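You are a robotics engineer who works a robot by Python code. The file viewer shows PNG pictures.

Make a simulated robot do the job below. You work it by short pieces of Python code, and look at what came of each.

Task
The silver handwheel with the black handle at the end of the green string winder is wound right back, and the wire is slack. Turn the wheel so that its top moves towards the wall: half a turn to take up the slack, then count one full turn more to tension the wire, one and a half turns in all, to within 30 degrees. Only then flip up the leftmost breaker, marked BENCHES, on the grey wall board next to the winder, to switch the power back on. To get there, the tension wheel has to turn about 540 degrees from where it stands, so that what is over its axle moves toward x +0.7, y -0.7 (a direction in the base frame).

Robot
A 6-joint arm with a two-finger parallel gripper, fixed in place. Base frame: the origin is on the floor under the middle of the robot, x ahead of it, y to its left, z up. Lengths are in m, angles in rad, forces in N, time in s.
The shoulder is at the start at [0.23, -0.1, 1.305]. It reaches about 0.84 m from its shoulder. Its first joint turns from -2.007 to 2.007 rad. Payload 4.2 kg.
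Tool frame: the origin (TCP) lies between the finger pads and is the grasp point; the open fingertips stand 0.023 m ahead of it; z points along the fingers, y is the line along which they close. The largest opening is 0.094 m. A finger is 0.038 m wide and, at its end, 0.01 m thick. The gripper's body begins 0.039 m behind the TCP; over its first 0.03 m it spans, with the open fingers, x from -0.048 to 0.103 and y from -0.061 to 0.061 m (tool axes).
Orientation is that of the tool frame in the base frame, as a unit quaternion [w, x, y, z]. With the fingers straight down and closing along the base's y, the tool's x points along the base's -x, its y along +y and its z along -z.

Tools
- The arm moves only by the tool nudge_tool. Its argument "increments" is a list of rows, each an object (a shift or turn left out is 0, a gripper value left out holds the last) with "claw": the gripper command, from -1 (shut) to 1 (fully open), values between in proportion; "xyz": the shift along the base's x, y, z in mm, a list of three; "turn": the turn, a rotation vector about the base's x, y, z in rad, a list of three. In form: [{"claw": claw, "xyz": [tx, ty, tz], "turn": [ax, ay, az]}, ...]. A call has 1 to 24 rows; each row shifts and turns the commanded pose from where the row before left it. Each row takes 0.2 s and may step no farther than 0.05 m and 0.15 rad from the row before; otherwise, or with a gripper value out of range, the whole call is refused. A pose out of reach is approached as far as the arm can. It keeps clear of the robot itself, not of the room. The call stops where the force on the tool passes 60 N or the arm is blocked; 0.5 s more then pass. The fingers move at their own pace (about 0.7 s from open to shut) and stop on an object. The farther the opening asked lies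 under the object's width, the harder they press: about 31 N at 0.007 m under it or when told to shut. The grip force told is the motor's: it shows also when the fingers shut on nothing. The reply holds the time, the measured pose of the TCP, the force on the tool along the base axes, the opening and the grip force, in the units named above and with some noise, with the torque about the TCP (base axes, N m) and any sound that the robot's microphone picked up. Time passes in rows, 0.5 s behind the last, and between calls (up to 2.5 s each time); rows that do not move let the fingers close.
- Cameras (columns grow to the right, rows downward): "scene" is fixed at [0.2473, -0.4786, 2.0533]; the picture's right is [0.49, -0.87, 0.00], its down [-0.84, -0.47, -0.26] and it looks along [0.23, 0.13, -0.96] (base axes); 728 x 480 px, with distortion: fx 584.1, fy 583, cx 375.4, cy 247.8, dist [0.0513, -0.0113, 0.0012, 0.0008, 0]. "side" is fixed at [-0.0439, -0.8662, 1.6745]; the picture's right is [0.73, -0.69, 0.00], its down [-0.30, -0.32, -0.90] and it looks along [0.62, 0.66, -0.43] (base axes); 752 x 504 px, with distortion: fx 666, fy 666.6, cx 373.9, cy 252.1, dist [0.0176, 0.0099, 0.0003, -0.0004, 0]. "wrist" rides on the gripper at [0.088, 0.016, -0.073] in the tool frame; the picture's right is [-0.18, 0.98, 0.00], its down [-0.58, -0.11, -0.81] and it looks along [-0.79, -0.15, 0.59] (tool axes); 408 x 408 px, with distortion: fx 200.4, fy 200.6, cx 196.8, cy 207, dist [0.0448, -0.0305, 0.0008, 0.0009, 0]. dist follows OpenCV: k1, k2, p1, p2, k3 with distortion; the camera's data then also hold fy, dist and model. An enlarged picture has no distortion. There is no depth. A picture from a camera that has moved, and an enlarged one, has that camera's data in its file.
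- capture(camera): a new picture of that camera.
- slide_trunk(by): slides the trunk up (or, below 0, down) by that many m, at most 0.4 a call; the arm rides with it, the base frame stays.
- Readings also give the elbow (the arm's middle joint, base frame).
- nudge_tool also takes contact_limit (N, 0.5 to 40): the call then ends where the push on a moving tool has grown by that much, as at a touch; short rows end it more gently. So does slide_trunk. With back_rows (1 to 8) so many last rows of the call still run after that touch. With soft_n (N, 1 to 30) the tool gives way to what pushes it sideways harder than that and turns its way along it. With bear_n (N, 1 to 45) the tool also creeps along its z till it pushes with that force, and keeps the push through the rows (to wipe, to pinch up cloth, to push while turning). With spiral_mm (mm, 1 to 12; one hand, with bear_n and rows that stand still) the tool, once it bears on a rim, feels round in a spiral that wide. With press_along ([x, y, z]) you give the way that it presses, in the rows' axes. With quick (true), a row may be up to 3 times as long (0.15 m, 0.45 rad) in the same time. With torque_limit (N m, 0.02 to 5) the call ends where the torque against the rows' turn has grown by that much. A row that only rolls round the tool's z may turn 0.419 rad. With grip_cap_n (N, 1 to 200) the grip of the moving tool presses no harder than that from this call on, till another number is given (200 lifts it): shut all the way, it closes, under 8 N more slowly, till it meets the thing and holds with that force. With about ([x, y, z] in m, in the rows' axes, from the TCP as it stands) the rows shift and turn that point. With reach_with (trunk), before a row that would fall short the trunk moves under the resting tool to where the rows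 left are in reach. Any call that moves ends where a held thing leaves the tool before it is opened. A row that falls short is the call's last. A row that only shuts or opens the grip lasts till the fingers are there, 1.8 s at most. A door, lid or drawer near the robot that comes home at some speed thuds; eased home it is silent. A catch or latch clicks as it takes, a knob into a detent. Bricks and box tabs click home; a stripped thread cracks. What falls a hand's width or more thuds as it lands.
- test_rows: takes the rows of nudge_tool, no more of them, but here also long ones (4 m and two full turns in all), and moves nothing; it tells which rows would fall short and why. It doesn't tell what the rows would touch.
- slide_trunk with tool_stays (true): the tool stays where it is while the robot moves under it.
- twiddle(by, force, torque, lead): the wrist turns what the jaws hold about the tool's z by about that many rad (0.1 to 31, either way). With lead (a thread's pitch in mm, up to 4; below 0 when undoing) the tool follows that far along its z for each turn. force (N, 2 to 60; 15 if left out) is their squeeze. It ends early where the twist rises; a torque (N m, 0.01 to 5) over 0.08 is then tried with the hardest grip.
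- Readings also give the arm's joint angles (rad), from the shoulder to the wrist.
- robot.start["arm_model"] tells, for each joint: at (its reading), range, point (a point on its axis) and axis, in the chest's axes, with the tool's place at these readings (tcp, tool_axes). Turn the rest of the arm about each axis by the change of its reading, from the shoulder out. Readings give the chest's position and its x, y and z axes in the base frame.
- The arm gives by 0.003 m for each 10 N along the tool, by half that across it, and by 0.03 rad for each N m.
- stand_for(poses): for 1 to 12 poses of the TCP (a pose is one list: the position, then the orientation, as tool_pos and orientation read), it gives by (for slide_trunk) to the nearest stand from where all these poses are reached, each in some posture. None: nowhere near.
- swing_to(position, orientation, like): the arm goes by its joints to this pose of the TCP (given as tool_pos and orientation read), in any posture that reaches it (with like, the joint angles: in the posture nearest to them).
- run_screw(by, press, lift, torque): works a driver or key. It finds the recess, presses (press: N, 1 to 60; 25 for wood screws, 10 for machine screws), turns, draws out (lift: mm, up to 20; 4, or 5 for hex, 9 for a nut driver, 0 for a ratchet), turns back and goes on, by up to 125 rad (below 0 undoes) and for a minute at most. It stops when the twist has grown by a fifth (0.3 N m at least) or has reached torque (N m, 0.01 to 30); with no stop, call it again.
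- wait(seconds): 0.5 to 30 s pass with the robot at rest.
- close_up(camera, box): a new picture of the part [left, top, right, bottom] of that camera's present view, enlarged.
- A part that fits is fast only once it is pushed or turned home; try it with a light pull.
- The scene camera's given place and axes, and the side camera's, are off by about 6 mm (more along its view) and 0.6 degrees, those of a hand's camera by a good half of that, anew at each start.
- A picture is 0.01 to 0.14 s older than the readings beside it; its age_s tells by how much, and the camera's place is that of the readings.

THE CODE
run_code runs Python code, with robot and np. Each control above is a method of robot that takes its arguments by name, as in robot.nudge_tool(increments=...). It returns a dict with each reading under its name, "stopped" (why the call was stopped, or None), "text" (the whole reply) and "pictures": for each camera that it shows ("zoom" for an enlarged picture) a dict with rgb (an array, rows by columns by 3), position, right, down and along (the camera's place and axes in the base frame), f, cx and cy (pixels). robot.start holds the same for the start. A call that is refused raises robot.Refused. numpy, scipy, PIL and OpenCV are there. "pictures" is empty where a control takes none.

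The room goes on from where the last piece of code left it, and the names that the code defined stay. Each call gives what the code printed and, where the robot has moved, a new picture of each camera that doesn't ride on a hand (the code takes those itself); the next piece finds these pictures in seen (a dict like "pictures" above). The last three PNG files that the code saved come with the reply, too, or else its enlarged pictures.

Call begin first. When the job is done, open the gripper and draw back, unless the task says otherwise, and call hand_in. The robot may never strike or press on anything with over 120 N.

Request:
begin()

```text
The code runs in /workdir/runs/start0.
clock: 0.0
tool_pos: [0.5683, -0.2041, 1.4734]
orientation: [0.0, 0.0, 1.0, 0.001]
force: [-0.2, -0.3, 0.1]
moment: [0.0, -0.02, 0.0]
finger_gap: 0.0942
finger_force: 0.0
joint angles: [0.302, 0.012, 0.0, 1.688, -0.007, 1.442, -0.297]
elbow: [0.2686, -0.1091, 1.6546]
trunk travel left (down, up): [-0.9, 0.09]
chest position: [0.2295, 0.0006, 1.304]
chest axes: [[1.0, -0.0002, 0.0], [0.0002, 1.0, 0.0001], [0.0, -0.0001, 1.0]]
at 0 s; pictures: scene, side
```

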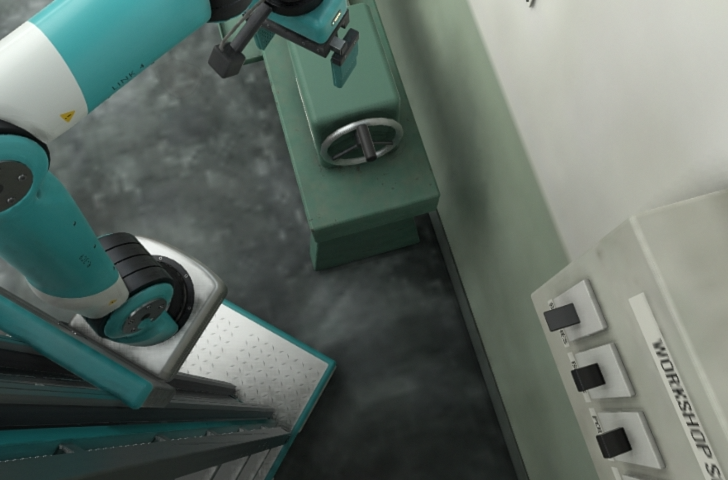

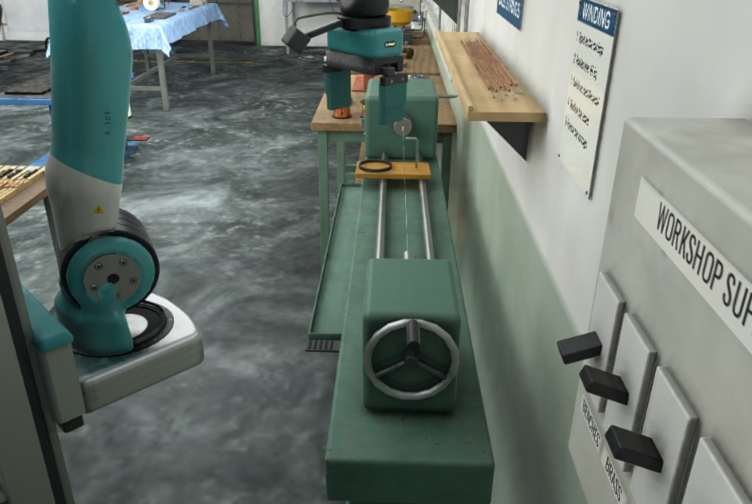

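```python
import json
print(robot.start.keys())
print(robot.start['arm_model'])
print(robot.start['text'])
for k,v in robot.start['pictures'].items():
    print(k,{a:b for a,b in v.items() if a!='rgb'})
from PIL import Image
a=robot.close_up(camera='side',box=[340,290,490,420]); 
b=robot.close_up(camera='scene',box=[300,90,430,190]);
c=robot.close_up(camera='side',box=[530,280,752,504]);
for n,r in zip('abc',[a,b,c]):
    z=r['pictures']['zoom']; print({a:b for a,b in z.items() if a!='rgb'}, z['rgb'].shape)
    Image.fromarray(z['rgb']).save(n+'.png')
```

```text
dict_keys(['stopped', 'text', 'clock', 'tool_pos', 'orientation', 'force', 'moment', 'finger_gap', 'finger_force', 'joint angles', 'elbow', 'trunk travel left (down, up)', 'chest position', 'chest axes', 'pictures', 'arm_model'])
{'at': [0.30264, 0.01274, 0.0, 1.68756, -0.00646, 1.44129, -0.29601], 'range': [[-1.95477, 1.95477], [-0.31416, 2.70526], [0.0, 0.0], [0.03491, 2.56563], [-1.46608, 1.46608], [-2.00713, 2.00713], [-3.00197, 3.00197]], 'point': [[-0.0001, -0.0999, -0.0999], [-0.0001, -0.0999, 0.0001], [0.0012, -0.1003, 0.105], [0.039, -0.1121, 0.3494], [0.2652, -0.1827, 0.3554], [0.3373, -0.2047, 0.3456], [0.3373, -0.2047, 0.2756]], 'axis': [[0.0, -0.0001, -1.0], [0.2981, 0.9545, -0.0001], [0.0, 0.0, 0.0], [0.2981, 0.9545, -0.0001], [-0.1232, 0.0384, -0.9916], [0.2919, 0.9564, 0.0008], [0.0003, 0.0007, -1.0]], 'slides': [False, False, False, False, False, False, False], 'tcp': [0.3373, -0.2046, 0.1686], 'tool_axes': [[-1.0, 0.0002, -0.0003], [0.0002, 1.0, 0.0007], [0.0003, 0.0007, -1.0]]}
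clock: 0.0
tool_pos: [0.5683, -0.2041, 1.4734]
orientation: [0.0, 0.0, 1.0, 0.001]
force: [-0.2, -0.3, 0.1]
moment: [0.0, -0.02, 0.0]
finger_gap: 0.0942
finger_force: 0.0
joint angles: [0.302, 0.012, 0.0, 1.688, -0.007, 1.442, -0.297]
elbow: [0.2686, -0.1091, 1.6546]
trunk travel left (down, up): [-0.9, 0.09]
chest position: [0.2295, 0.0006, 1.304]
chest axes: [[1.0, -0.0002, 0.0], [0.0002, 1.0, 0.0001], [0.0, -0.0001, 1.0]]
scene {'position': array([ 0.2473, -0.4786,  2.0533]), 'right': array([ 0.4922, -0.8705,  0.    ]), 'down': array([-0.8395, -0.4747, -0.2643]), 'along': array([ 0.23  ,  0.1301, -0.9645]), 'f': 584.1, 'cx': 375.4, 'cy': 247.8, 'fy': 583.0, 'dist': array([ 0.0513, -0.0113,  0.0012,  0.0008,  0.    ]), 'model': 'radial', 'age_s': 0.07}
wrist {'position': array([ 0.482 , -0.1884,  1.5455]), 'right': array([0.1845, 0.9828, 0.0017]), 'down': array([ 0.5813, -0.1104,  0.8062]), 'along': array([ 0.7926, -0.1477, -0.5917]), 'f': 200.4, 'cx': 196.8, 'cy': 207.0, 'fy': 200.6, 'dist': array([ 0.0448, -0.0305,  0.0008,  0.0009,  0.    ]), 'model': 'radial', 'age_s': 0.023}
side {'position': array([-0.0439, -0.8662,  1.6745]), 'right': array([ 0.7282, -0.6854,  0.    ]), 'down': array([-0.2969, -0.3154, -0.9013]), 'along': array([ 0.6177,  0.6563, -0.4331]), 'f': 666.0, 'cx': 373.9, 'cy': 252.1, 'fy': 666.6, 'dist': array([ 0.0176,  0.0099,  0.0003, -0.0004,  0.    ]), 'model': 'radial', 'age_s': 0.104}
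{'position': array([-0.0439, -0.8662,  1.6745]), 'right': array([ 0.7282, -0.6854,  0.    ]), 'down': array([-0.2969, -0.3154, -0.9013]), 'along': array([ 0.6177,  0.6563, -0.4331]), 'f': 2584.8, 'cx': 216.4, 'cy': -146.8, 'age_s': 0.104} (503, 752, 3)
{'position': array([ 0.2473, -0.4786,  2.0533]), 'right': array([ 0.4922, -0.8705,  0.    ]), 'down': array([-0.8395, -0.4747, -0.2643]), 'along': array([ 0.23  ,  0.1301, -0.9645]), 'f': 2804.4, 'cx': 413.9, 'cy': 756.9, 'age_s': 0.07} (479, 728, 3)
{'position': array([-0.0439, -0.8662,  1.6745]), 'right': array([ 0.7282, -0.6854,  0.    ]), 'down': array([-0.2969, -0.3154, -0.9013]), 'along': array([ 0.6177,  0.6563, -0.4331]), 'f': 1503.2, 'cx': -98.0, 'cy': -62.4, 'age_s': 0.104} (503, 752, 3)
at 0 s; pictures: a.png, b.png, c.png
```

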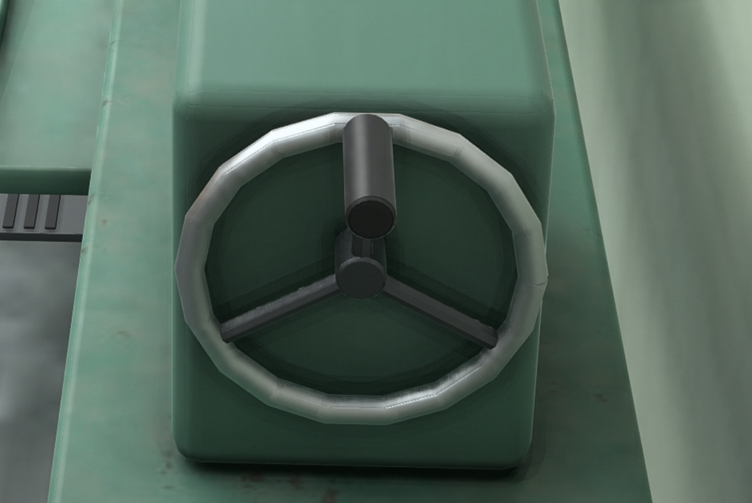

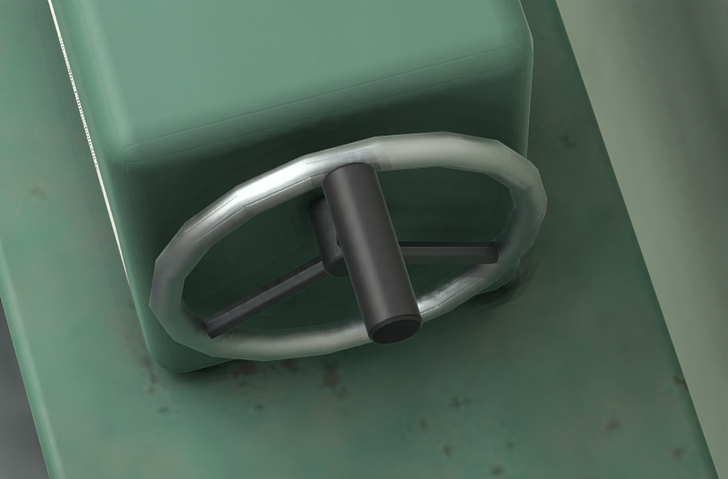

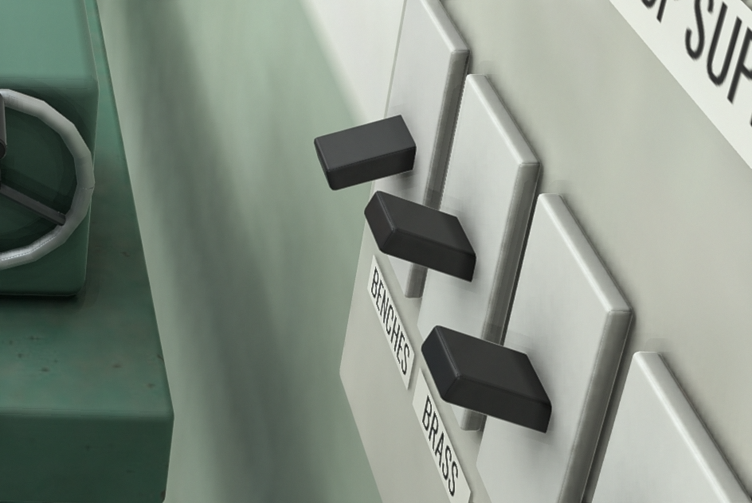

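```python
import cv2
from scipy.spatial.transform import Rotation as Rot
from scipy.optimize import least_squares
np.set_printoptions(precision=4,suppress=True)
A=a['pictures']['zoom'];B=b['pictures']['zoom'];C=c['pictures']['zoom']
def ray(cam,uv):
    f=cam['f'];fy=cam.get('fy',f)
    if 'dist' in cam:
        K=np.array([[f,0,cam['cx']],[0,fy,cam['cy']],[0,0,1]])
        x,y=cv2.undistortPoints(np.array([[uv]],float),K,np.array(cam['dist']))[0,0]
    else: x=(uv[0]-cam['cx'])/f;y=(uv[1]-cam['cy'])/fy
    d=np.array(cam['along'])+x*np.array(cam['right'])+y*np.array(cam['down'])
    return np.array(cam['position']),d/np.linalg.norm(d)
def proj(cam,P):
    P=np.atleast_2d(P)-cam['position']
    Q=np.stack([P@cam['right'],P@cam['down'],P@cam['along']],1)
    f=cam['f'];fy=cam.get('fy',f)
    K=np.array([[f,0,cam['cx']],[0,fy,cam['cy']],[0,0,1]])
    return cv2.projectPoints(Q,np.zeros(3),np.zeros(3),K,np.array(cam.get('dist',np.zeros(5)),float))[0][:,0]
def tri(*obs):
    M=np.zeros((3,3));v=np.zeros(3);rs=[]
    for cam,uv in obs:
        o,d=ray(cam,uv);N=np.eye(3)-np.outer(d,d);M+=N;v+=N@o;rs.append((o,N))
    p=np.linalg.solve(M,v)
    return p,[round(float(np.linalg.norm(N@(p-o))),4) for o,N in rs]
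print('handle end',tri((A,(371,216)),(B,(395,328))))
print('handle base top',tri((A,(368,114)),(B,(346,163))))
print('spoke L',tri((A,(224,334)),(B,(207,328))))
print('spoke R',tri((A,(494,339)),(B,(498,253))))
print('housing TL',tri((A,(180,100)),(B,(118,155))))
print('housing TR',tri((A,(548,105)),(B,(528,50))))
S0=robot.start['pictures']['scene'];D0=robot.start['pictures']['side']
print('bed corner L',tri((D0,(327,460)),(S0,(309,229))))
print('bed corner R',tri((D0,(493,466)),(S0,(438,194))))
d=robot.close_up(camera='scene',box=[510,250,690,400]);D=d['pictures']['zoom']
Image.fromarray(D['rgb']).save('d.png')
Image.fromarray(robot.start['pictures']['wrist']['rgb']).resize((816,816)).save('w.png')
```

```text
handle end (array([ 0.6211, -0.2565,  1.0757]), [0.0023, 0.0023])
handle base top (array([ 0.6681, -0.2089,  1.0841]), [0.0019, 0.0019])
spoke L (array([ 0.6255, -0.1628,  0.9639]), [0.0019, 0.0019])
spoke R (array([ 0.714 , -0.2513,  0.9643]), [0.0039, 0.0039])
housing TL (array([ 0.6338, -0.1259,  1.0689]), [0.0025, 0.0025])
housing TR (array([ 0.7517, -0.242 ,  1.0687]), [0.0023, 0.0023])
bed corner L (array([ 0.4985, -0.1731,  0.8586]), [0.0002, 0.0002])
bed corner R (array([ 0.7058, -0.3728,  0.8491]), [0.0036, 0.0036])
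at 0 s; pictures: d.png, w.png
```

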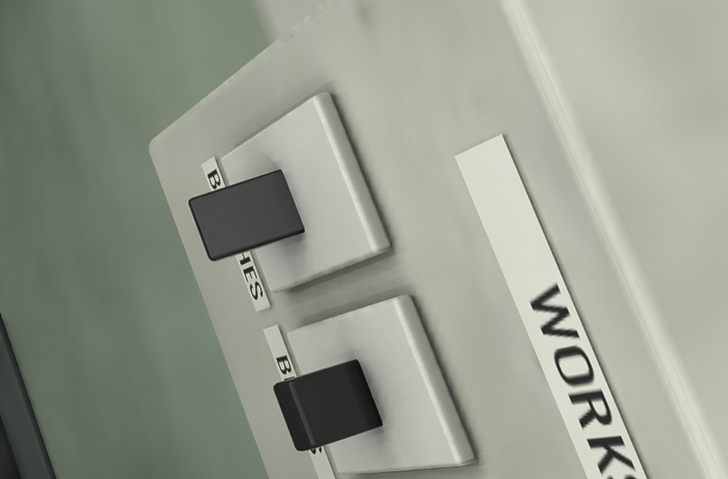

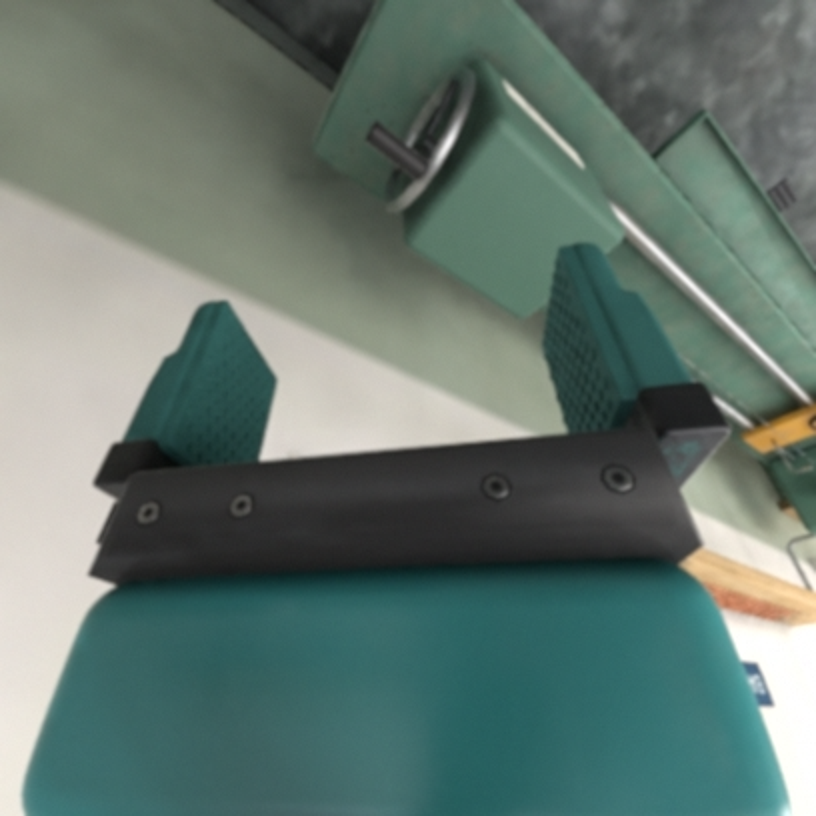

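```python
ax=np.array([1,1,0])/2**.5; wv=np.array([1,-1,0])/2**.5; up=np.array([0,0,1.])
def L(p): return np.array([p@ax,p@wv,p[2]])
def W(a,w,z): return a*ax+w*wv+z*up
for n,o in dict(tipTopL=((C,(315,139)),(D,(189,200))),tipTopR=((C,(328,158)),(D,(211,261))),baseTopL=((C,(402,115)),(D,(283,169))),baseTopR=((C,(416,146)),(D,(305,232))),
   plateTR=((C,(466,51)),(D,(388,249))),plate2TL=((C,(476,75)),(D,(405,296))),plate2TR=((C,(537,164)),(D,(472,462))),
   lev2tipL=((C,(382,192)),(D,(289,381))),lev2tipR=((C,(392,225)),(D,(311,446))),boardBL=((C,(341,374)),(D,(150,148)))).items():
    p,e=tri(*o);print(n,p,L(p),e)
p,e=tri((D0,(627,119)),(S0,(634,217)));print('board TL',p,L(p),e)
for p in ([0.6211,-0.2565,1.0757],[0.6681,-0.2089,1.0841],[0.6255,-0.1628,0.9639],[0.714,-0.2513,0.9643],[0.6338,-0.1259,1.0689],[0.7517,-0.242,1.0687],[0.4985,-0.1731,0.8586],[0.7058,-0.3728,0.8491],[0.23,-0.1,1.305]): print(L(np.array(p)))
AM=robot.start['arm_model']
q0=np.array(AM['at']);PT=np.array(AM['point']);AXS=np.array(AM['axis']);RG=np.array(AM['range'])
def fk(q,chest=np.array([0.2295,0.0006,1.304])):
    R=np.eye(3);t=np.zeros(3);pts=[]
    for i in range(7):
        pts.append(R@PT[i]+t+chest)
        if i==2: continue
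        Ri=Rot.from_rotvec(AXS[i]/np.linalg.norm(AXS[i])*(q[i]-q0[i])).as_matrix()
        t=R@(PT[i]-Ri@PT[i])+t;R=R@Ri
    return R@np.array(AM['tcp'])+t+chest,R@np.array(AM['tool_axes']).T,pts
print(fk(q0))
idx=[0,1,3,4,5,6]
def ik(p,R,cz=1.304,seed=None,n=8):
    best=[];rng=np.random.default_rng(0)
    ch=np.array([0.2295,0.0006,cz])
    def res(x):
        q=np.zeros(7);q[idx]=x;pp,RR,_=fk(q,ch)
        return np.r_[pp-p,0.2*Rot.from_matrix(RR@R.T).as_rotvec()]
    for k in range(n):
        x0=np.clip(np.array(seed)[idx],RG[idx,0]+1e-4,RG[idx,1]-1e-4) if (seed is not None and k==0) else rng.uniform(RG[idx,0],RG[idx,1])
        s=least_squares(res,x0,bounds=(RG[idx,0],RG[idx,1]),max_nfev=40)
        q=np.zeros(7);q[idx]=s.x
        best.append((np.linalg.norm(s.fun),q))
        if best[-1][0]<1e-4: break
    return min(best,key=lambda b:b[0])
def Rz_x(z,x):
    z=np.array(z,float);z/=np.linalg.norm(z);x=np.array(x,float);x=x-(x@z)*z;x/=np.linalg.norm(x)
    return np.stack([x,np.cross(z,x),z],1)
def quat(R):
    q=Rot.from_matrix(R).as_quat();return [float(q[3]),float(q[0]),float(q[1]),float(q[2])]
def mat(q): return Rot.from_quat([q[1],q[2],q[3],q[0]]).as_matrix()
for pitch in (0,20,35):
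  R=Rz_x(ax*np.cos(np.radians(pitch))-up*np.sin(np.radians(pitch)),up)
  for cz in (1.39,1.304,1.2,1.1,1.0):
    out=[]
    for th in (0,90,180,270):
        p=W(0.275,0.619+0.075*np.sin(np.radians(th)),1.0+0.075*np.cos(np.radians(th)))
        e,q=ik(p,R,cz,seed=[.8,.8,0,1.8,1,1,0],n=4);out.append((round(e,3),q[idx].round(2).tolist()))
    print(pitch,cz,out)
```

```text
tipTopL [ 0.4482 -0.601   1.327 ] [-0.108   0.7419  1.327 ] [0.0038, 0.0038]
tipTopR [ 0.4294 -0.6175  1.3342] [-0.133   0.7403  1.3342] [0.0032, 0.0032]
baseTopL [ 0.4735 -0.625   1.339 ] [-0.1072  0.7767  1.339 ] [0.004, 0.004]
baseTopR [ 0.4549 -0.6419  1.3404] [-0.1323  0.7755  1.3404] [0.0042, 0.0042]
plateTR [ 0.4483 -0.6575  1.3933] [-0.1479  0.7819  1.3933] [0.004, 0.004]
plate2TL [ 0.4358 -0.6688  1.3931] [-0.1647  0.781   1.3931] [0.0046, 0.0046]
plate2TR [ 0.3952 -0.7111  1.394 ] [-0.2233  0.7823  1.394 ] [0.0043, 0.0043]
lev2tipL [ 0.3987 -0.6571  1.353 ] [-0.1827  0.7466  1.353 ] [0.0033, 0.0033]
lev2tipR [ 0.3805 -0.6723  1.3558] [-0.2063  0.7444  1.3558] [0.0041, 0.0041]
boardBL [ 0.5066 -0.6013  1.1646] [-0.0669  0.7834  1.1646] [0.0047, 0.0047]
board TL [ 0.5153 -0.6004  1.5278] [-0.0602  0.7889  1.5278] [0.0039, 0.0039]
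[0.2578 0.6206 1.0757]
[0.3247 0.6201 1.0841]
[0.3272 0.5574 0.9639]
[0.3272 0.6826 0.9643]
[0.3591 0.5372 1.0689]
[0.3604 0.7027 1.0687]
[0.2301 0.4749 0.8586]
[0.2355 0.7627 0.8491]
[0.0919 0.2333 1.305 ]
(array([ 0.5668, -0.204 ,  1.4726]), array([[-1.    ,  0.0002,  0.0003],
       [ 0.0002,  1.    ,  0.0007],
       [-0.0003,  0.0007, -1.    ]]), [array([ 0.2294, -0.0993,  1.2041]), array([ 0.2294, -0.0993,  1.3041]), array([ 0.2307, -0.0997,  1.409 ]), array([ 0.2685, -0.1115,  1.6534]), array([ 0.4947, -0.1821,  1.6594]), array([ 0.5668, -0.2041,  1.6496]), array([ 0.5668, -0.2041,  1.5796])])
0 1.39 [(np.float64(0.02), [0.97, 1.62, 1.56, -1.47, 0.17, 1.52]), (np.float64(0.032), [0.93, 1.91, 0.86, -1.47, 0.12, 1.93]), (np.float64(0.028), [0.96, 2.1, 0.84, -1.47, 0.16, 1.75]), (np.float64(0.01), [1.02, 1.87, 1.52, -1.47, 0.22, 1.31])]
0 1.304 [(np.float64(0.019), [0.97, 1.38, 1.81, -1.47, 0.17, 1.5]), (np.float64(0.029), [0.93, 1.62, 1.26, -1.47, 0.13, 1.81]), (np.float64(0.022), [0.97, 1.81, 1.31, -1.47, 0.17, 1.58]), (np.float64(0.006), [1.02, 1.63, 1.84, -1.47, 0.21, 1.22])]
0 1.2 [(np.float64(0.023), [0.97, 1.08, 2.02, -1.47, 0.17, 1.6]), (np.float64(0.028), [0.93, 1.33, 1.56, -1.47, 0.13, 1.81]), (np.float64(0.019), [0.97, 1.51, 1.69, -1.47, 0.17, 1.5]), (np.float64(0.005), [1.02, 1.34, 2.15, -1.47, 0.21, 1.21])]
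0 1.1 [(np.float64(0.03), [0.96, 0.78, 2.11, -1.47, 0.15, 1.8]), (np.float64(0.031), [0.93, 1.06, 1.72, -1.47, 0.12, 1.91]), (np.float64(0.02), [0.97, 1.22, 1.93, -1.47, 0.17, 1.54]), (np.float64(0.011), [1.02, 1.02, 2.34, -1.47, 0.22, 1.33])]
0 1.0 [(np.float64(0.038), [0.94, 0.51, 2.08, -1.47, 0.12, 2.1]), (np.float64(0.036), [0.92, 0.82, 1.78, -1.47, 0.11, 2.1]), (np.float64(0.026), [0.96, 0.93, 2.08, -1.47, 0.16, 1.69]), (np.float64(0.024), [1.01, 0.65, 2.42, -1.47, 0.21, 1.61])]
20 1.39 [(np.float64(0.0), [0.93, 1.45, 1.73, -1.21, 0.12, 1.49]), (np.float64(0.0), [0.91, 1.75, 1.05, -1.27, 0.22, 1.85]), (np.float64(0.0), [0.93, 1.91, 1.13, -1.23, 0.17, 1.62]), (np.float64(0.0), [0.96, 1.66, 1.78, -1.19, 0.06, 1.23])]
20 1.304 [(np.float64(0.0), [0.93, 1.2, 1.92, -1.22, 0.14, 1.54]), (np.float64(0.0), [0.91, 1.48, 1.39, -1.26, 0.2, 1.79]), (np.float64(0.0), [0.93, 1.63, 1.52, -1.22, 0.13, 1.51]), (np.float64(0.0), [0.96, 1.42, 2.04, -1.19, 0.05, 1.21])]
20 1.2 [(np.float64(0.0), [0.93, 0.92, 2.05, -1.25, 0.19, 1.69]), (np.float64(0.0), [0.91, 1.2, 1.61, -1.27, 0.22, 1.84]), (np.float64(0.0), [0.93, 1.33, 1.83, -1.22, 0.13, 1.5]), (np.float64(0.0), [0.96, 1.11, 2.27, -1.19, 0.08, 1.29])]
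20 1.1 [(np.float64(0.0), [0.93, 0.66, 2.06, -1.3, 0.27, 1.92]), (np.float64(0.0), [0.91, 0.96, 1.71, -1.31, 0.26, 1.99]), (np.float64(0.0), [0.93, 1.05, 2.0, -1.23, 0.16, 1.6]), (np.float64(0.0), [0.96, 0.78, 2.38, -1.21, 0.16, 1.49])]
20 1.0 [(np.float64(0.0), [0.94, 0.46, 1.96, -1.4, 0.34, 2.24]), (np.float64(0.0), [0.91, 0.76, 1.68, -1.37, 0.32, 2.21]), (np.float64(0.0), [0.93, 0.78, 2.07, -1.27, 0.23, 1.79]), (np.float64(0.0), [0.97, 0.48, 2.37, -1.28, 0.27, 1.8])]
35 1.39 [(np.float64(0.0), [0.85, 1.28, 1.85, -0.96, 0.05, 1.54]), (np.float64(0.0), [0.84, 1.56, 1.32, -0.99, 0.2, 1.76]), (np.float64(0.0), [0.85, 1.72, 1.4, -0.96, 0.06, 1.55]), (np.float64(0.0), [0.86, 1.5, 1.93, -0.96, -0.1, 1.29])]
35 1.304 [(np.float64(0.0), [0.85, 1.04, 2.0, -0.97, 0.11, 1.61]), (np.float64(0.0), [0.84, 1.32, 1.55, -0.99, 0.2, 1.77]), (np.float64(0.0), [0.85, 1.46, 1.69, -0.96, 0.04, 1.52]), (np.float64(0.0), [0.86, 1.25, 2.15, -0.96, -0.09, 1.31])]
35 1.2 [(np.float64(0.0), [0.85, 0.76, 2.08, -0.99, 0.22, 1.78]), (np.float64(0.0), [0.84, 1.05, 1.71, -1.01, 0.26, 1.86]), (np.float64(0.0), [0.85, 1.17, 1.93, -0.96, 0.07, 1.57]), (np.float64(0.0), [0.86, 0.92, 2.33, -0.96, 0.0, 1.44])]
35 1.1 [(np.float64(0.0), [0.86, 0.52, 2.05, -1.07, 0.37, 2.02]), (np.float64(0.0), [0.85, 0.83, 1.75, -1.06, 0.36, 2.02]), (np.float64(0.0), [0.85, 0.89, 2.06, -0.98, 0.16, 1.69]), (np.float64(0.0), [0.87, 0.6, 2.38, -0.97, 0.16, 1.66])]
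35 1.0 [(np.float64(0.0), [0.87, 0.36, 1.9, -1.21, 0.51, 2.33]), (np.float64(0.0), [0.85, 0.65, 1.68, -1.16, 0.47, 2.26]), (np.float64(0.0), [0.86, 0.63, 2.08, -1.02, 0.29, 1.89]), (np.float64(0.0), [0.88, 0.31, 2.32, -1.05, 0.35, 1.96])]
at 0 s; pictures: none, as the robot has not moved
```

```python
def Rp(pitch): return Rz_x(ax*np.cos(np.radians(pitch))-up*np.sin(np.radians(pitch)),up)
R20=Rp(20)
p1=W(0.22,0.58,1.22)
e,q1=ik(p1,R20,1.304,seed=[.93,1.0,0,1.9,-1.2,.14,1.5]);print(e,q1)
for s in np.linspace(0,1,9):
    p,R,pts=fk(q0+(q1-q0)*s);print(L(p),'elbow',L(pts[3]),'j5',L(pts[4]),'cam',L(p+R@[0.1,0.016,-0.073]))
ps=[list(W(0.278,0.619+0.075*np.sin(t),1.0+0.075*np.cos(t)))+quat(R20) for t in np.radians(np.arange(0,360,45))]
ps=[[float(x) for x in p] for p in ps]
print(robot.stand_for(poses=ps)['text'])
```

```text
6.009103725245719e-10 [ 1.103   0.7664  0.      2.2312 -1.2503  0.3465  1.6019]
[0.2565 0.545  1.4726] elbow [0.111  0.2687 1.6534] j5 [0.221  0.4786 1.6594] cam [0.1971 0.463  1.5456]
[0.2504 0.5731 1.4173] elbow [0.1195 0.3007 1.648 ] j5 [0.2072 0.5186 1.6157] cam [0.2053 0.4846 1.4929]
[0.243  0.5895 1.3628] elbow [0.1215 0.3339 1.6395] j5 [0.1847 0.5514 1.5697] cam [0.2118 0.4986 1.4426]
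[0.2363 0.5949 1.3128] elbow [0.1168 0.3669 1.6281] j5 [0.1554 0.5756 1.5226] cam [0.2187 0.5069 1.3995]
[0.232  0.592  1.2711] elbow [0.1057 0.3985 1.6138] j5 [0.1216 0.5903 1.4755] cam [0.2261 0.5131 1.3676]
[0.2304 0.5848 1.2404] elbow [0.0886 0.4274 1.5968] j5 [0.0857 0.595  1.4292] cam [0.2317 0.5225 1.3486]
[0.2301 0.5779 1.2223] elbow [0.066  0.4526 1.5771] j5 [0.0498 0.59   1.3847] cam [0.2307 0.5392 1.341 ]
[0.228  0.5755 1.2163] elbow [0.0388 0.473  1.5551] j5 [0.0161 0.576  1.3428] cam [0.217  0.5648 1.3402]
[0.22 0.58 1.22] elbow [0.008  0.4879 1.5308] j5 [-0.0138  0.5542  1.3043] cam [0.1856 0.596  1.3389]
by: 0.0
at 0 s; pictures: scene, side
```

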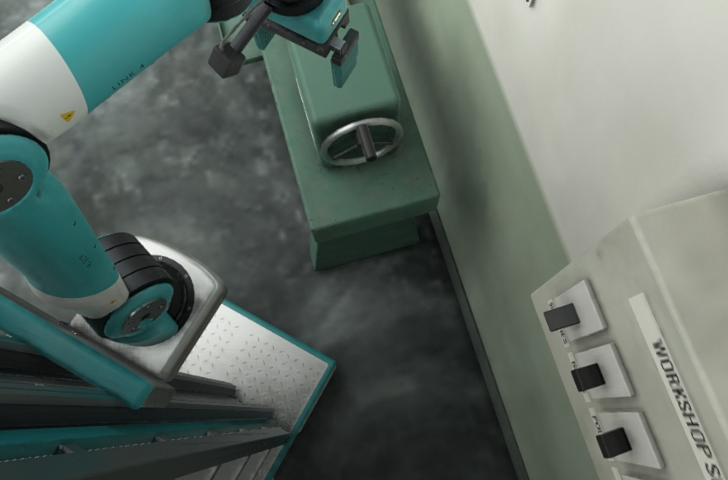

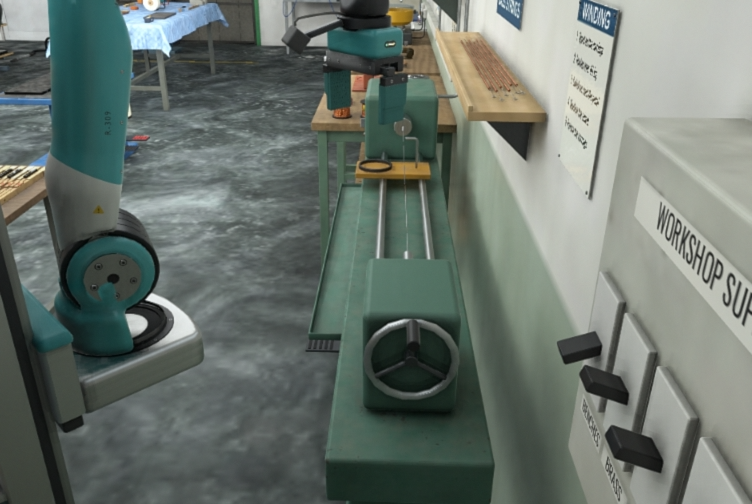

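```python
def show(r):
    print('stop',r['stopped'],'| L',L(np.array(r['tool_pos'])),'F(a,w,z)',L(np.array(r['force'])),'M',L(np.array(r['moment'])),'gap',r['finger_gap'],r['finger_force'],'q',r['joint angles'])
n=robot.close_up(camera='side',box=[500,0,680,210]);Image.fromarray(n['pictures']['zoom']['rgb']).save('n.png')
r=robot.swing_to(position=[float(x) for x in p1],orientation=quat(R20),like=[float(x) for x in q1]);print(r['text']);show(r)
w1=robot.capture(camera='wrist')['pictures']['wrist'];Image.fromarray(w1['rgb']).resize((816,816),Image.LANCZOS).save('w.png')
```

```text
clock: 2.7
tool_pos: [0.5661, -0.2555, 1.2204]
orientation: [-0.219, 0.758, 0.314, 0.528]
force: [-0.1, 0.7, -0.3]
moment: [0.03, 0.0, 0.03]
finger_gap: 0.0942
finger_force: 0.0
joint angles: [1.103, 0.764, 0.0, 2.234, -1.246, 0.347, 1.6]
elbow: [0.3483, -0.3397, 1.5301]
trunk travel left (down, up): [-0.9, 0.09]
chest position: [0.2295, 0.0005, 1.304]
chest axes: [[1.0, 0.0, -0.0001], [0.0, 1.0, 0.0001], [0.0001, -0.0001, 1.0]]
stop None | L [0.2196 0.581  1.2204] F(a,w,z) [ 0.4243 -0.5657 -0.3   ] M [0.0212 0.0212 0.03  ] gap 0.0942 0.0 q [1.103, 0.764, 0.0, 2.234, -1.246, 0.347, 1.6]
at 3 s; pictures: scene, side, n.png, w.png
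```

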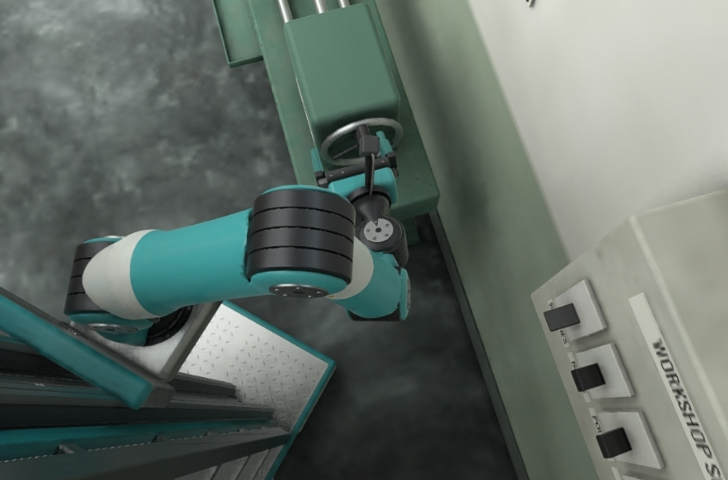

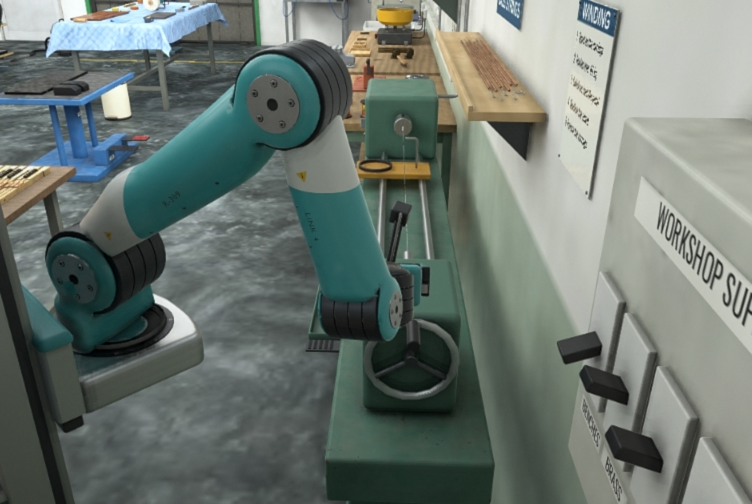

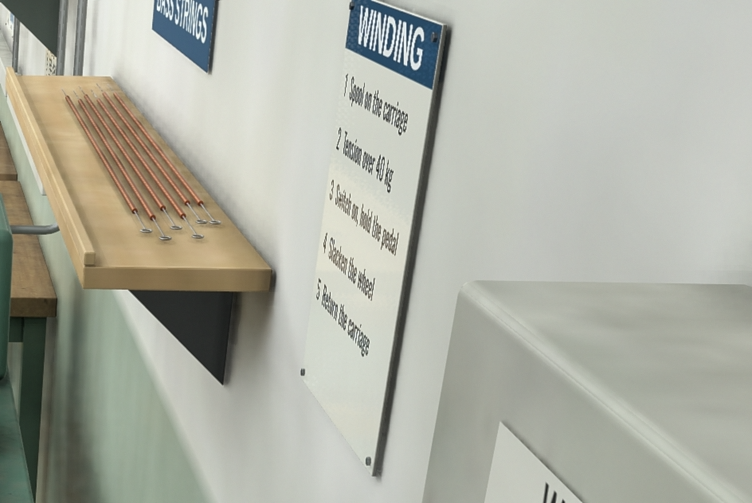

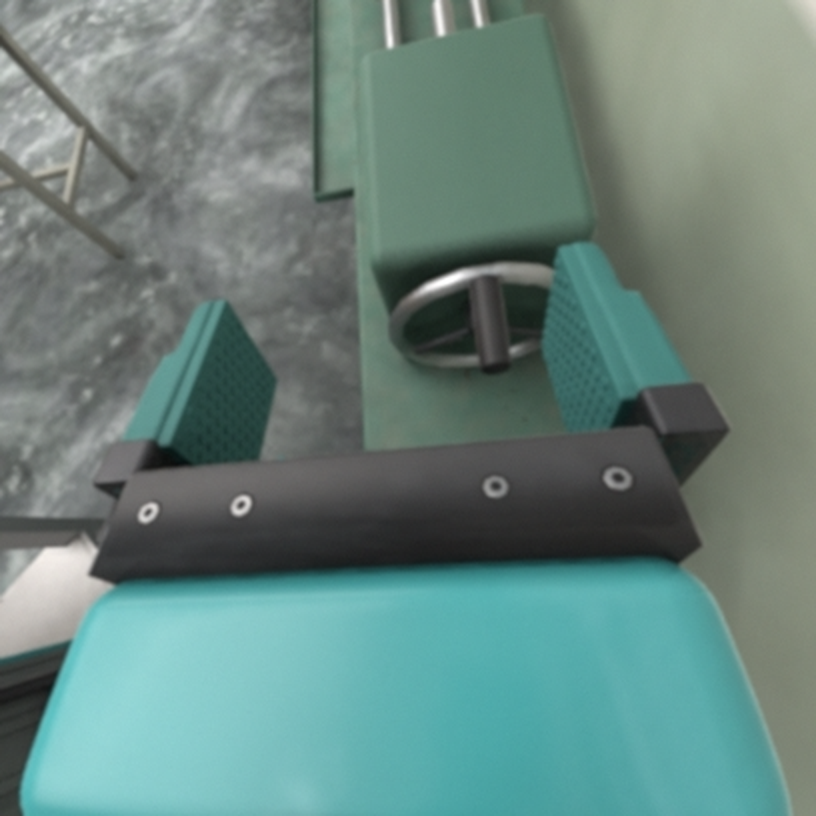

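```python
cur={'p':np.array(r['tool_pos']),'R':mat(r['orientation'])}
def upd(r): cur['p']=np.array(r['tool_pos']);cur['R']=mat(r['orientation']);cur['r']=r;return r
def rows_to(p,R=None,step=0.025,rstep=0.1,claw=None,p0=None,R0=None):
    p0=cur['p'] if p0 is None else p0;R0=cur['R'] if R0 is None else R0
    d=np.array(p)-p0;rv=np.zeros(3) if R is None else Rot.from_matrix(R@R0.T).as_rotvec()
    n=int(max(1,np.ceil(np.linalg.norm(d)/step),np.ceil(np.linalg.norm(rv)/rstep)))
    row={'xyz':[float(x) for x in d*1000/n],'turn':[float(x) for x in rv/n]}
    if claw is not None: row['claw']=claw
    return [dict(row) for _ in range(n)]
def go(p,R=None,step=0.025,claw=None,rstep=0.1,**kw):
    rows=rows_to(p,R,step,rstep,claw)
    r=upd(robot.nudge_tool(increments=rows,**kw));show(r);return r
def wz(box,name):
    z=robot.close_up(camera='wrist',box=box)['pictures']['zoom'];Image.fromarray(z['rgb']).save(name);return z
def wzat(P,half,name):
    w=robot.capture(camera='wrist')['pictures']['wrist'];u,v=proj(w,P)[0]
    u=np.clip(u,half,407-half);v=np.clip(v,half,407-half)
    z=wz([int(u-half),int(v-half),int(u+half),int(v+half)],name)
    Image.fromarray(z['rgb']).resize((816,816),Image.BICUBIC).save(name)
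    return z
Hc=W(0.31,0.62,1.04)
go(W(0.22,0.62,1.12),R20);Z1=wzat(Hc,70,'z1.png');print(Z1['rgb'].shape)
go(W(0.19,0.62,1.04),R20);Z2=wzat(Hc,90,'z2.png')
go(W(0.19,0.56,1.06),R20);Z3=wzat(Hc,90,'z3.png')
```

```text
stop None | L [0.2218 0.6184 1.1208] F(a,w,z) [ 0.7778 -0.0707 -0.6   ] M [0.0071 0.0071 0.01  ] gap 0.0942 0.1 q [1.066, 1.086, 0.0, 1.988, -1.236, 0.29, 1.539]
(408, 408, 3)
stop None | L [0.1877 0.6208 1.0381] F(a,w,z) [ 0.2121 -0.3536 -0.3   ] M [ 0.     -0.0141  0.    ] gap 0.0942 0.1 q [1.148, 1.311, 0.0, 1.819, -1.204, 0.347, 1.454]
stop None | L [0.1911 0.5614 1.0604] F(a,w,z) [0.1414 0.2828 0.4   ] M [ 0.0283 -0.0141  0.    ] gap 0.0942 0.0 q [1.196, 1.22, 0.0, 2.114, -1.129, 0.3, 1.236]
at 6 s; pictures: scene, side, z1.png, z2.png, z3.png
```

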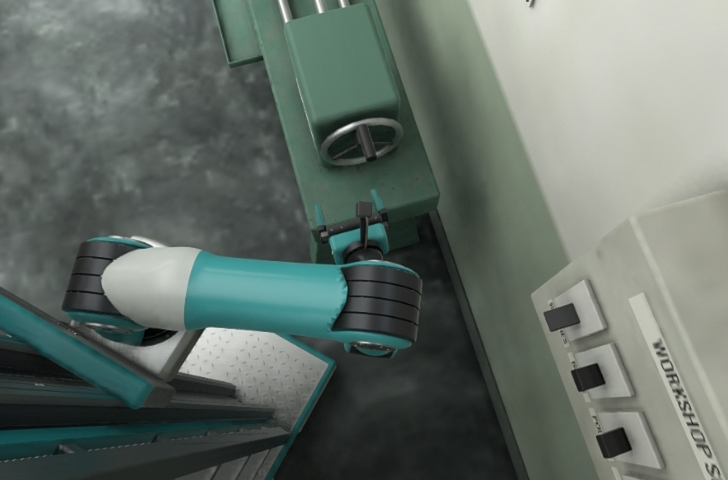

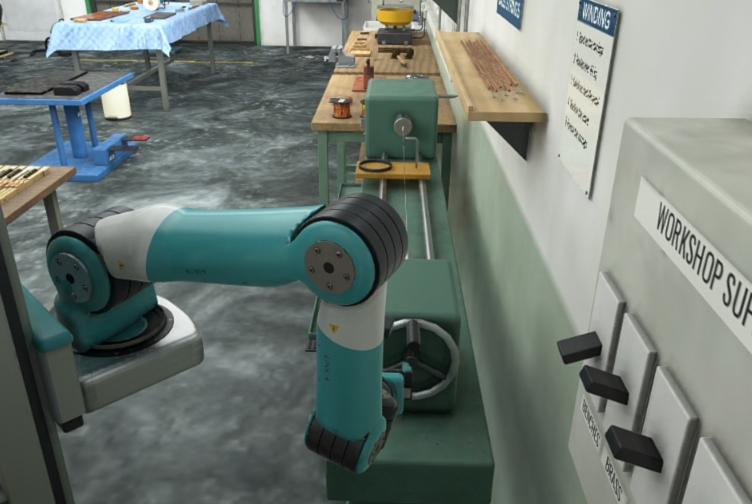

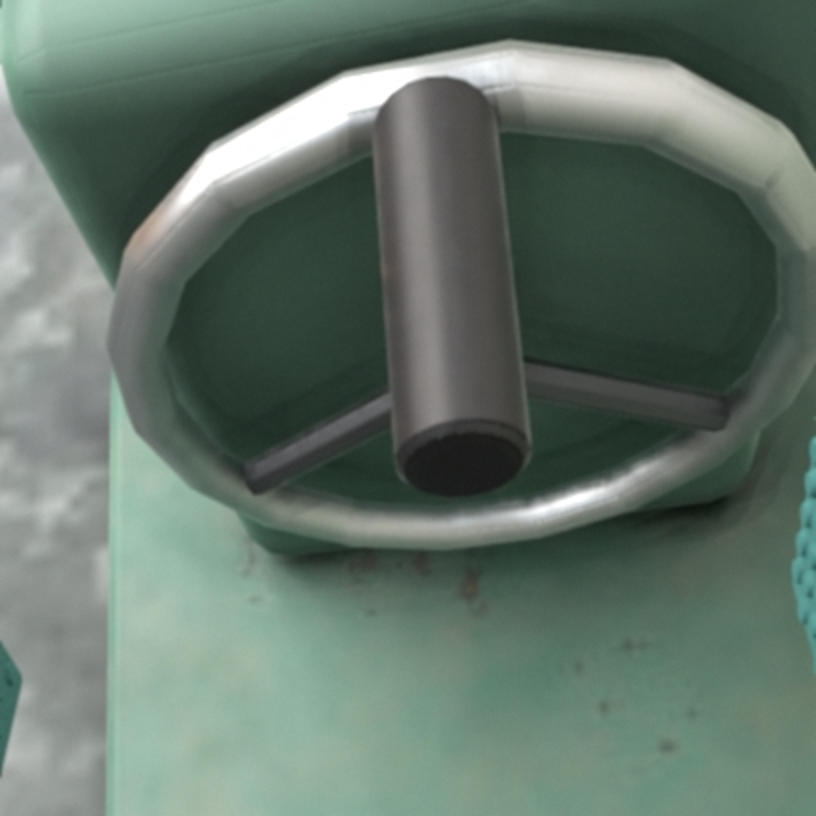

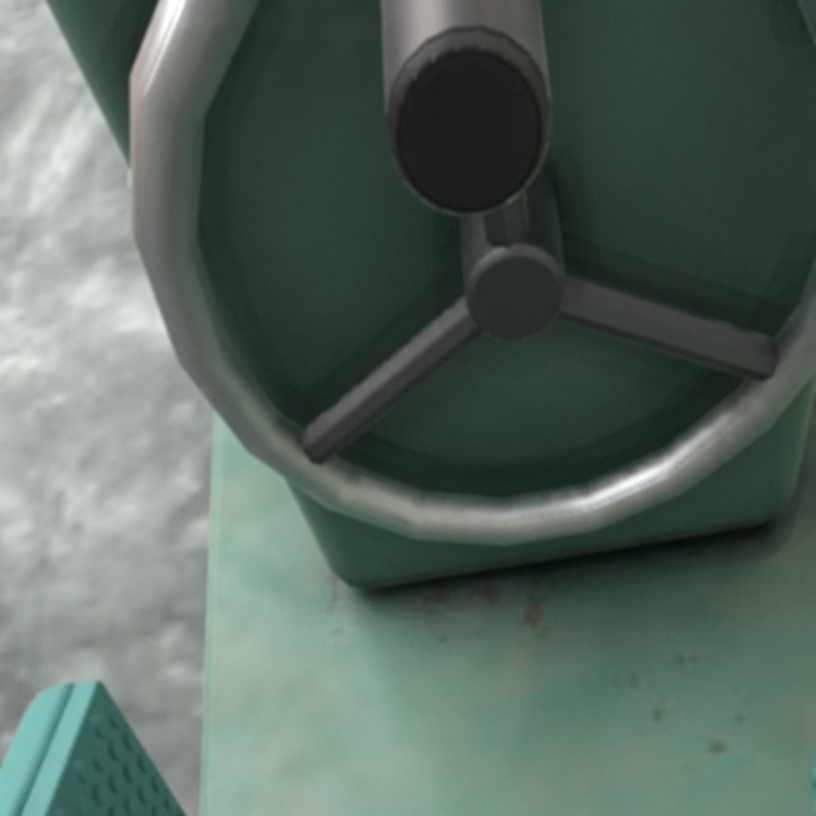

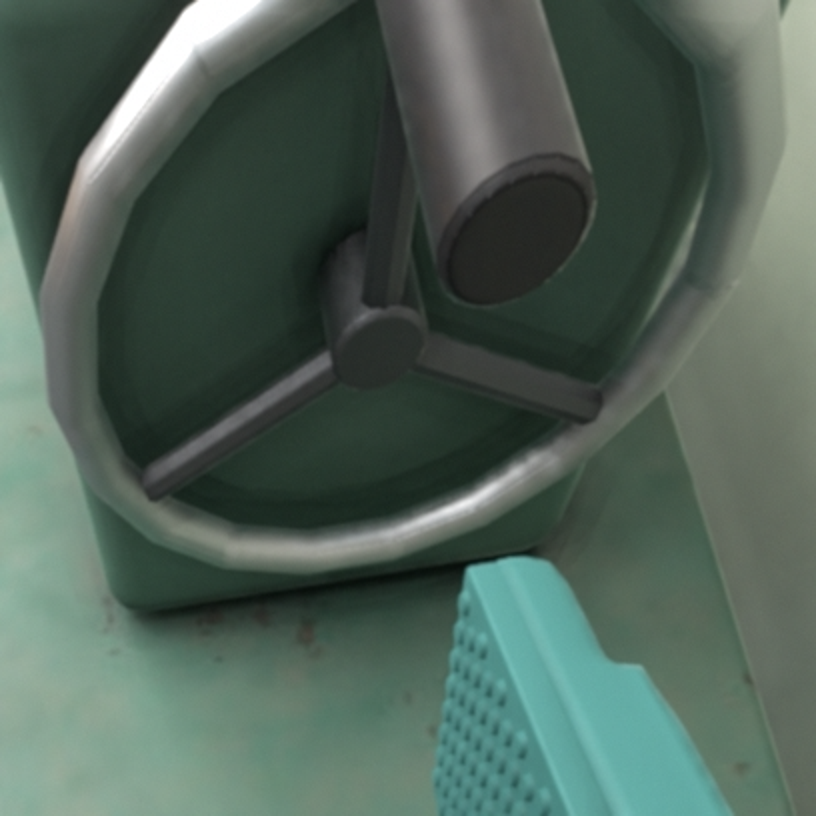

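```python
def h(u,v): return (u/2-0.25,v/2-0.25)
for n,o in dict(hend=((Z1,h(464,463)),(Z2,h(468,130)),(Z3,h(517,238))),
  hub=((Z2,h(514,295)),(Z3,h(378,352))),
  spL=((Z1,h(254,478)),(Z2,h(314,447)),(Z3,h(152,484))),
  spR=((Z1,h(724,412)),(Z2,h(772,359)),(Z3,h(596,405))),
  rust=((Z1,h(472,585)),(Z2,h(534,612)),(Z3,h(305,632))),
  spot=((Z1,h(668,746)),(Z2,h(716,748)))).items():
    p,e=tri(*o);print(n,L(p),e)
p,e=tri((Z2,h(514,295)),(Z3,h(378,352)),(A,(360,277)));print('hub3',L(p),e)
def onplane(cam,uv,nrm,d):
    o,v=ray(cam,uv);return o+v*(d-o@nrm)/(v@nrm)
for a_ in (0.255,0.26,0.265):
    print(a_,[L(onplane(c_,uv,ax,a_)) for c_,uv in ((Z1,h(464,463)),(Z2,h(468,130)),(Z3,h(517,238)),(A,(371,216)),(B,(395,328)))])
for a_ in (0.315,0.32,0.325):
    print(a_,[L(onplane(c_,uv,ax,a_)) for c_,uv in ((Z2,h(514,295)),(Z3,h(378,352)),(A,(360,277)))])
```

```text
hend [0.2842 0.6301 1.0621] [0.0011, 0.0017, 0.0007]
hub [0.3623 0.6315 0.9761] [0.0009, 0.0009]
spL [0.3607 0.5679 0.9458] [0.0017, 0.0022, 0.0006]
spR [0.3577 0.6942 0.9479] [0.0008, 0.0015, 0.0007]
rust [0.371  0.6201 0.84  ] [0.0012, 0.002, 0.0012]
spot [0.2973 0.6792 0.8535] [0.0011, 0.0011]
hub3 [0.357  0.6267 0.979 ] [0.0057, 0.0035, 0.0091]
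0.255 [array([0.255 , 0.6309, 1.1087]), array([0.255 , 0.6334, 1.0807]), array([0.255 , 0.6178, 1.0862]), array([0.255 , 0.6181, 1.0772]), array([0.255 , 0.6221, 1.0829])]
0.26 [array([0.26  , 0.6306, 1.1005]), array([0.26  , 0.6331, 1.0776]), array([0.26  , 0.6197, 1.0821]), array([0.26  , 0.6183, 1.0739]), array([0.26  , 0.6234, 1.0713])]
0.265 [array([0.265 , 0.6303, 1.0924]), array([0.265 , 0.6328, 1.0745]), array([0.265 , 0.6217, 1.078 ]), array([0.265 , 0.6185, 1.0706]), array([0.265 , 0.6247, 1.0597])]
0.315 [array([0.315 , 0.6335, 1.0148]), array([0.315 , 0.6191, 1.019 ]), array([0.315 , 0.6165, 1.0049])]
0.32 [array([0.32  , 0.6333, 1.0109]), array([0.32  , 0.6204, 1.0143]), array([0.32  , 0.6167, 1.0014])]
0.325 [array([0.325 , 0.6332, 1.0069]), array([0.325 , 0.6217, 1.0097]), array([0.325 , 0.6168, 0.9979])]
at 6 s; pictures: none, as the robot has not moved
```

```python
from PIL import ImageDraw
def tips(r):
    p=np.array(r['tool_pos']);R=mat(r['orientation']);g=r['finger_gap']/2
    return np.array([p+R@[sx*0.019,sy*(g+t),0.023] for sy in(-1,1) for sx in(-1,1) for t in (0,0.01)])
def zoomat(camname,P,half,name,marks=None):
    c0=robot.start['pictures'][camname];u,v=proj(c0,P)[0]
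    z=robot.close_up(camera=camname,box=[int(u-half*1.5),int(v-half),int(u+half*1.5),int(v+half)])['pictures']['zoom']
    im=Image.fromarray(z['rgb']);dr=ImageDraw.Draw(im)
    if marks is not None:
        for x,y in proj(z,marks): dr.ellipse([x-2,y-2,x+2,y+2],fill=(255,0,0))
    im.save(name);return z
rA=cur['r'];SA=zoomat('scene',cur['p'],42,'s1.png',tips(rA))
go(W(0.20,0.60,1.22),R20)
rB=go(W(0.33,0.60,1.20),R20);robot.wait(seconds=0.5)
SB=zoomat('side',cur['p'],45,'s2.png',tips(rB))
Z4=wzat(W(0.34,0.63,1.02),60,'z4.png')
```

```text
stop None | L [0.1991 0.601  1.2186] F(a,w,z) [-0.     -0.5657 -0.2   ] M [0.0071 0.0495 0.01  ] gap 0.0942 0.1 q [1.143, 0.796, 0.0, 2.142, -1.271, 0.4, 1.649]
stop None | L [0.3301 0.5964 1.2019] F(a,w,z) [-0.0707  0.2121 -0.3   ] M [-0.0141  0.0424 -0.01  ] gap 0.0942 0.1 q [0.785, 0.834, 0.0, 2.138, -1.223, 0.054, 1.731]
at 10 s; pictures: scene, side, s1.png, s2.png, z4.png
```

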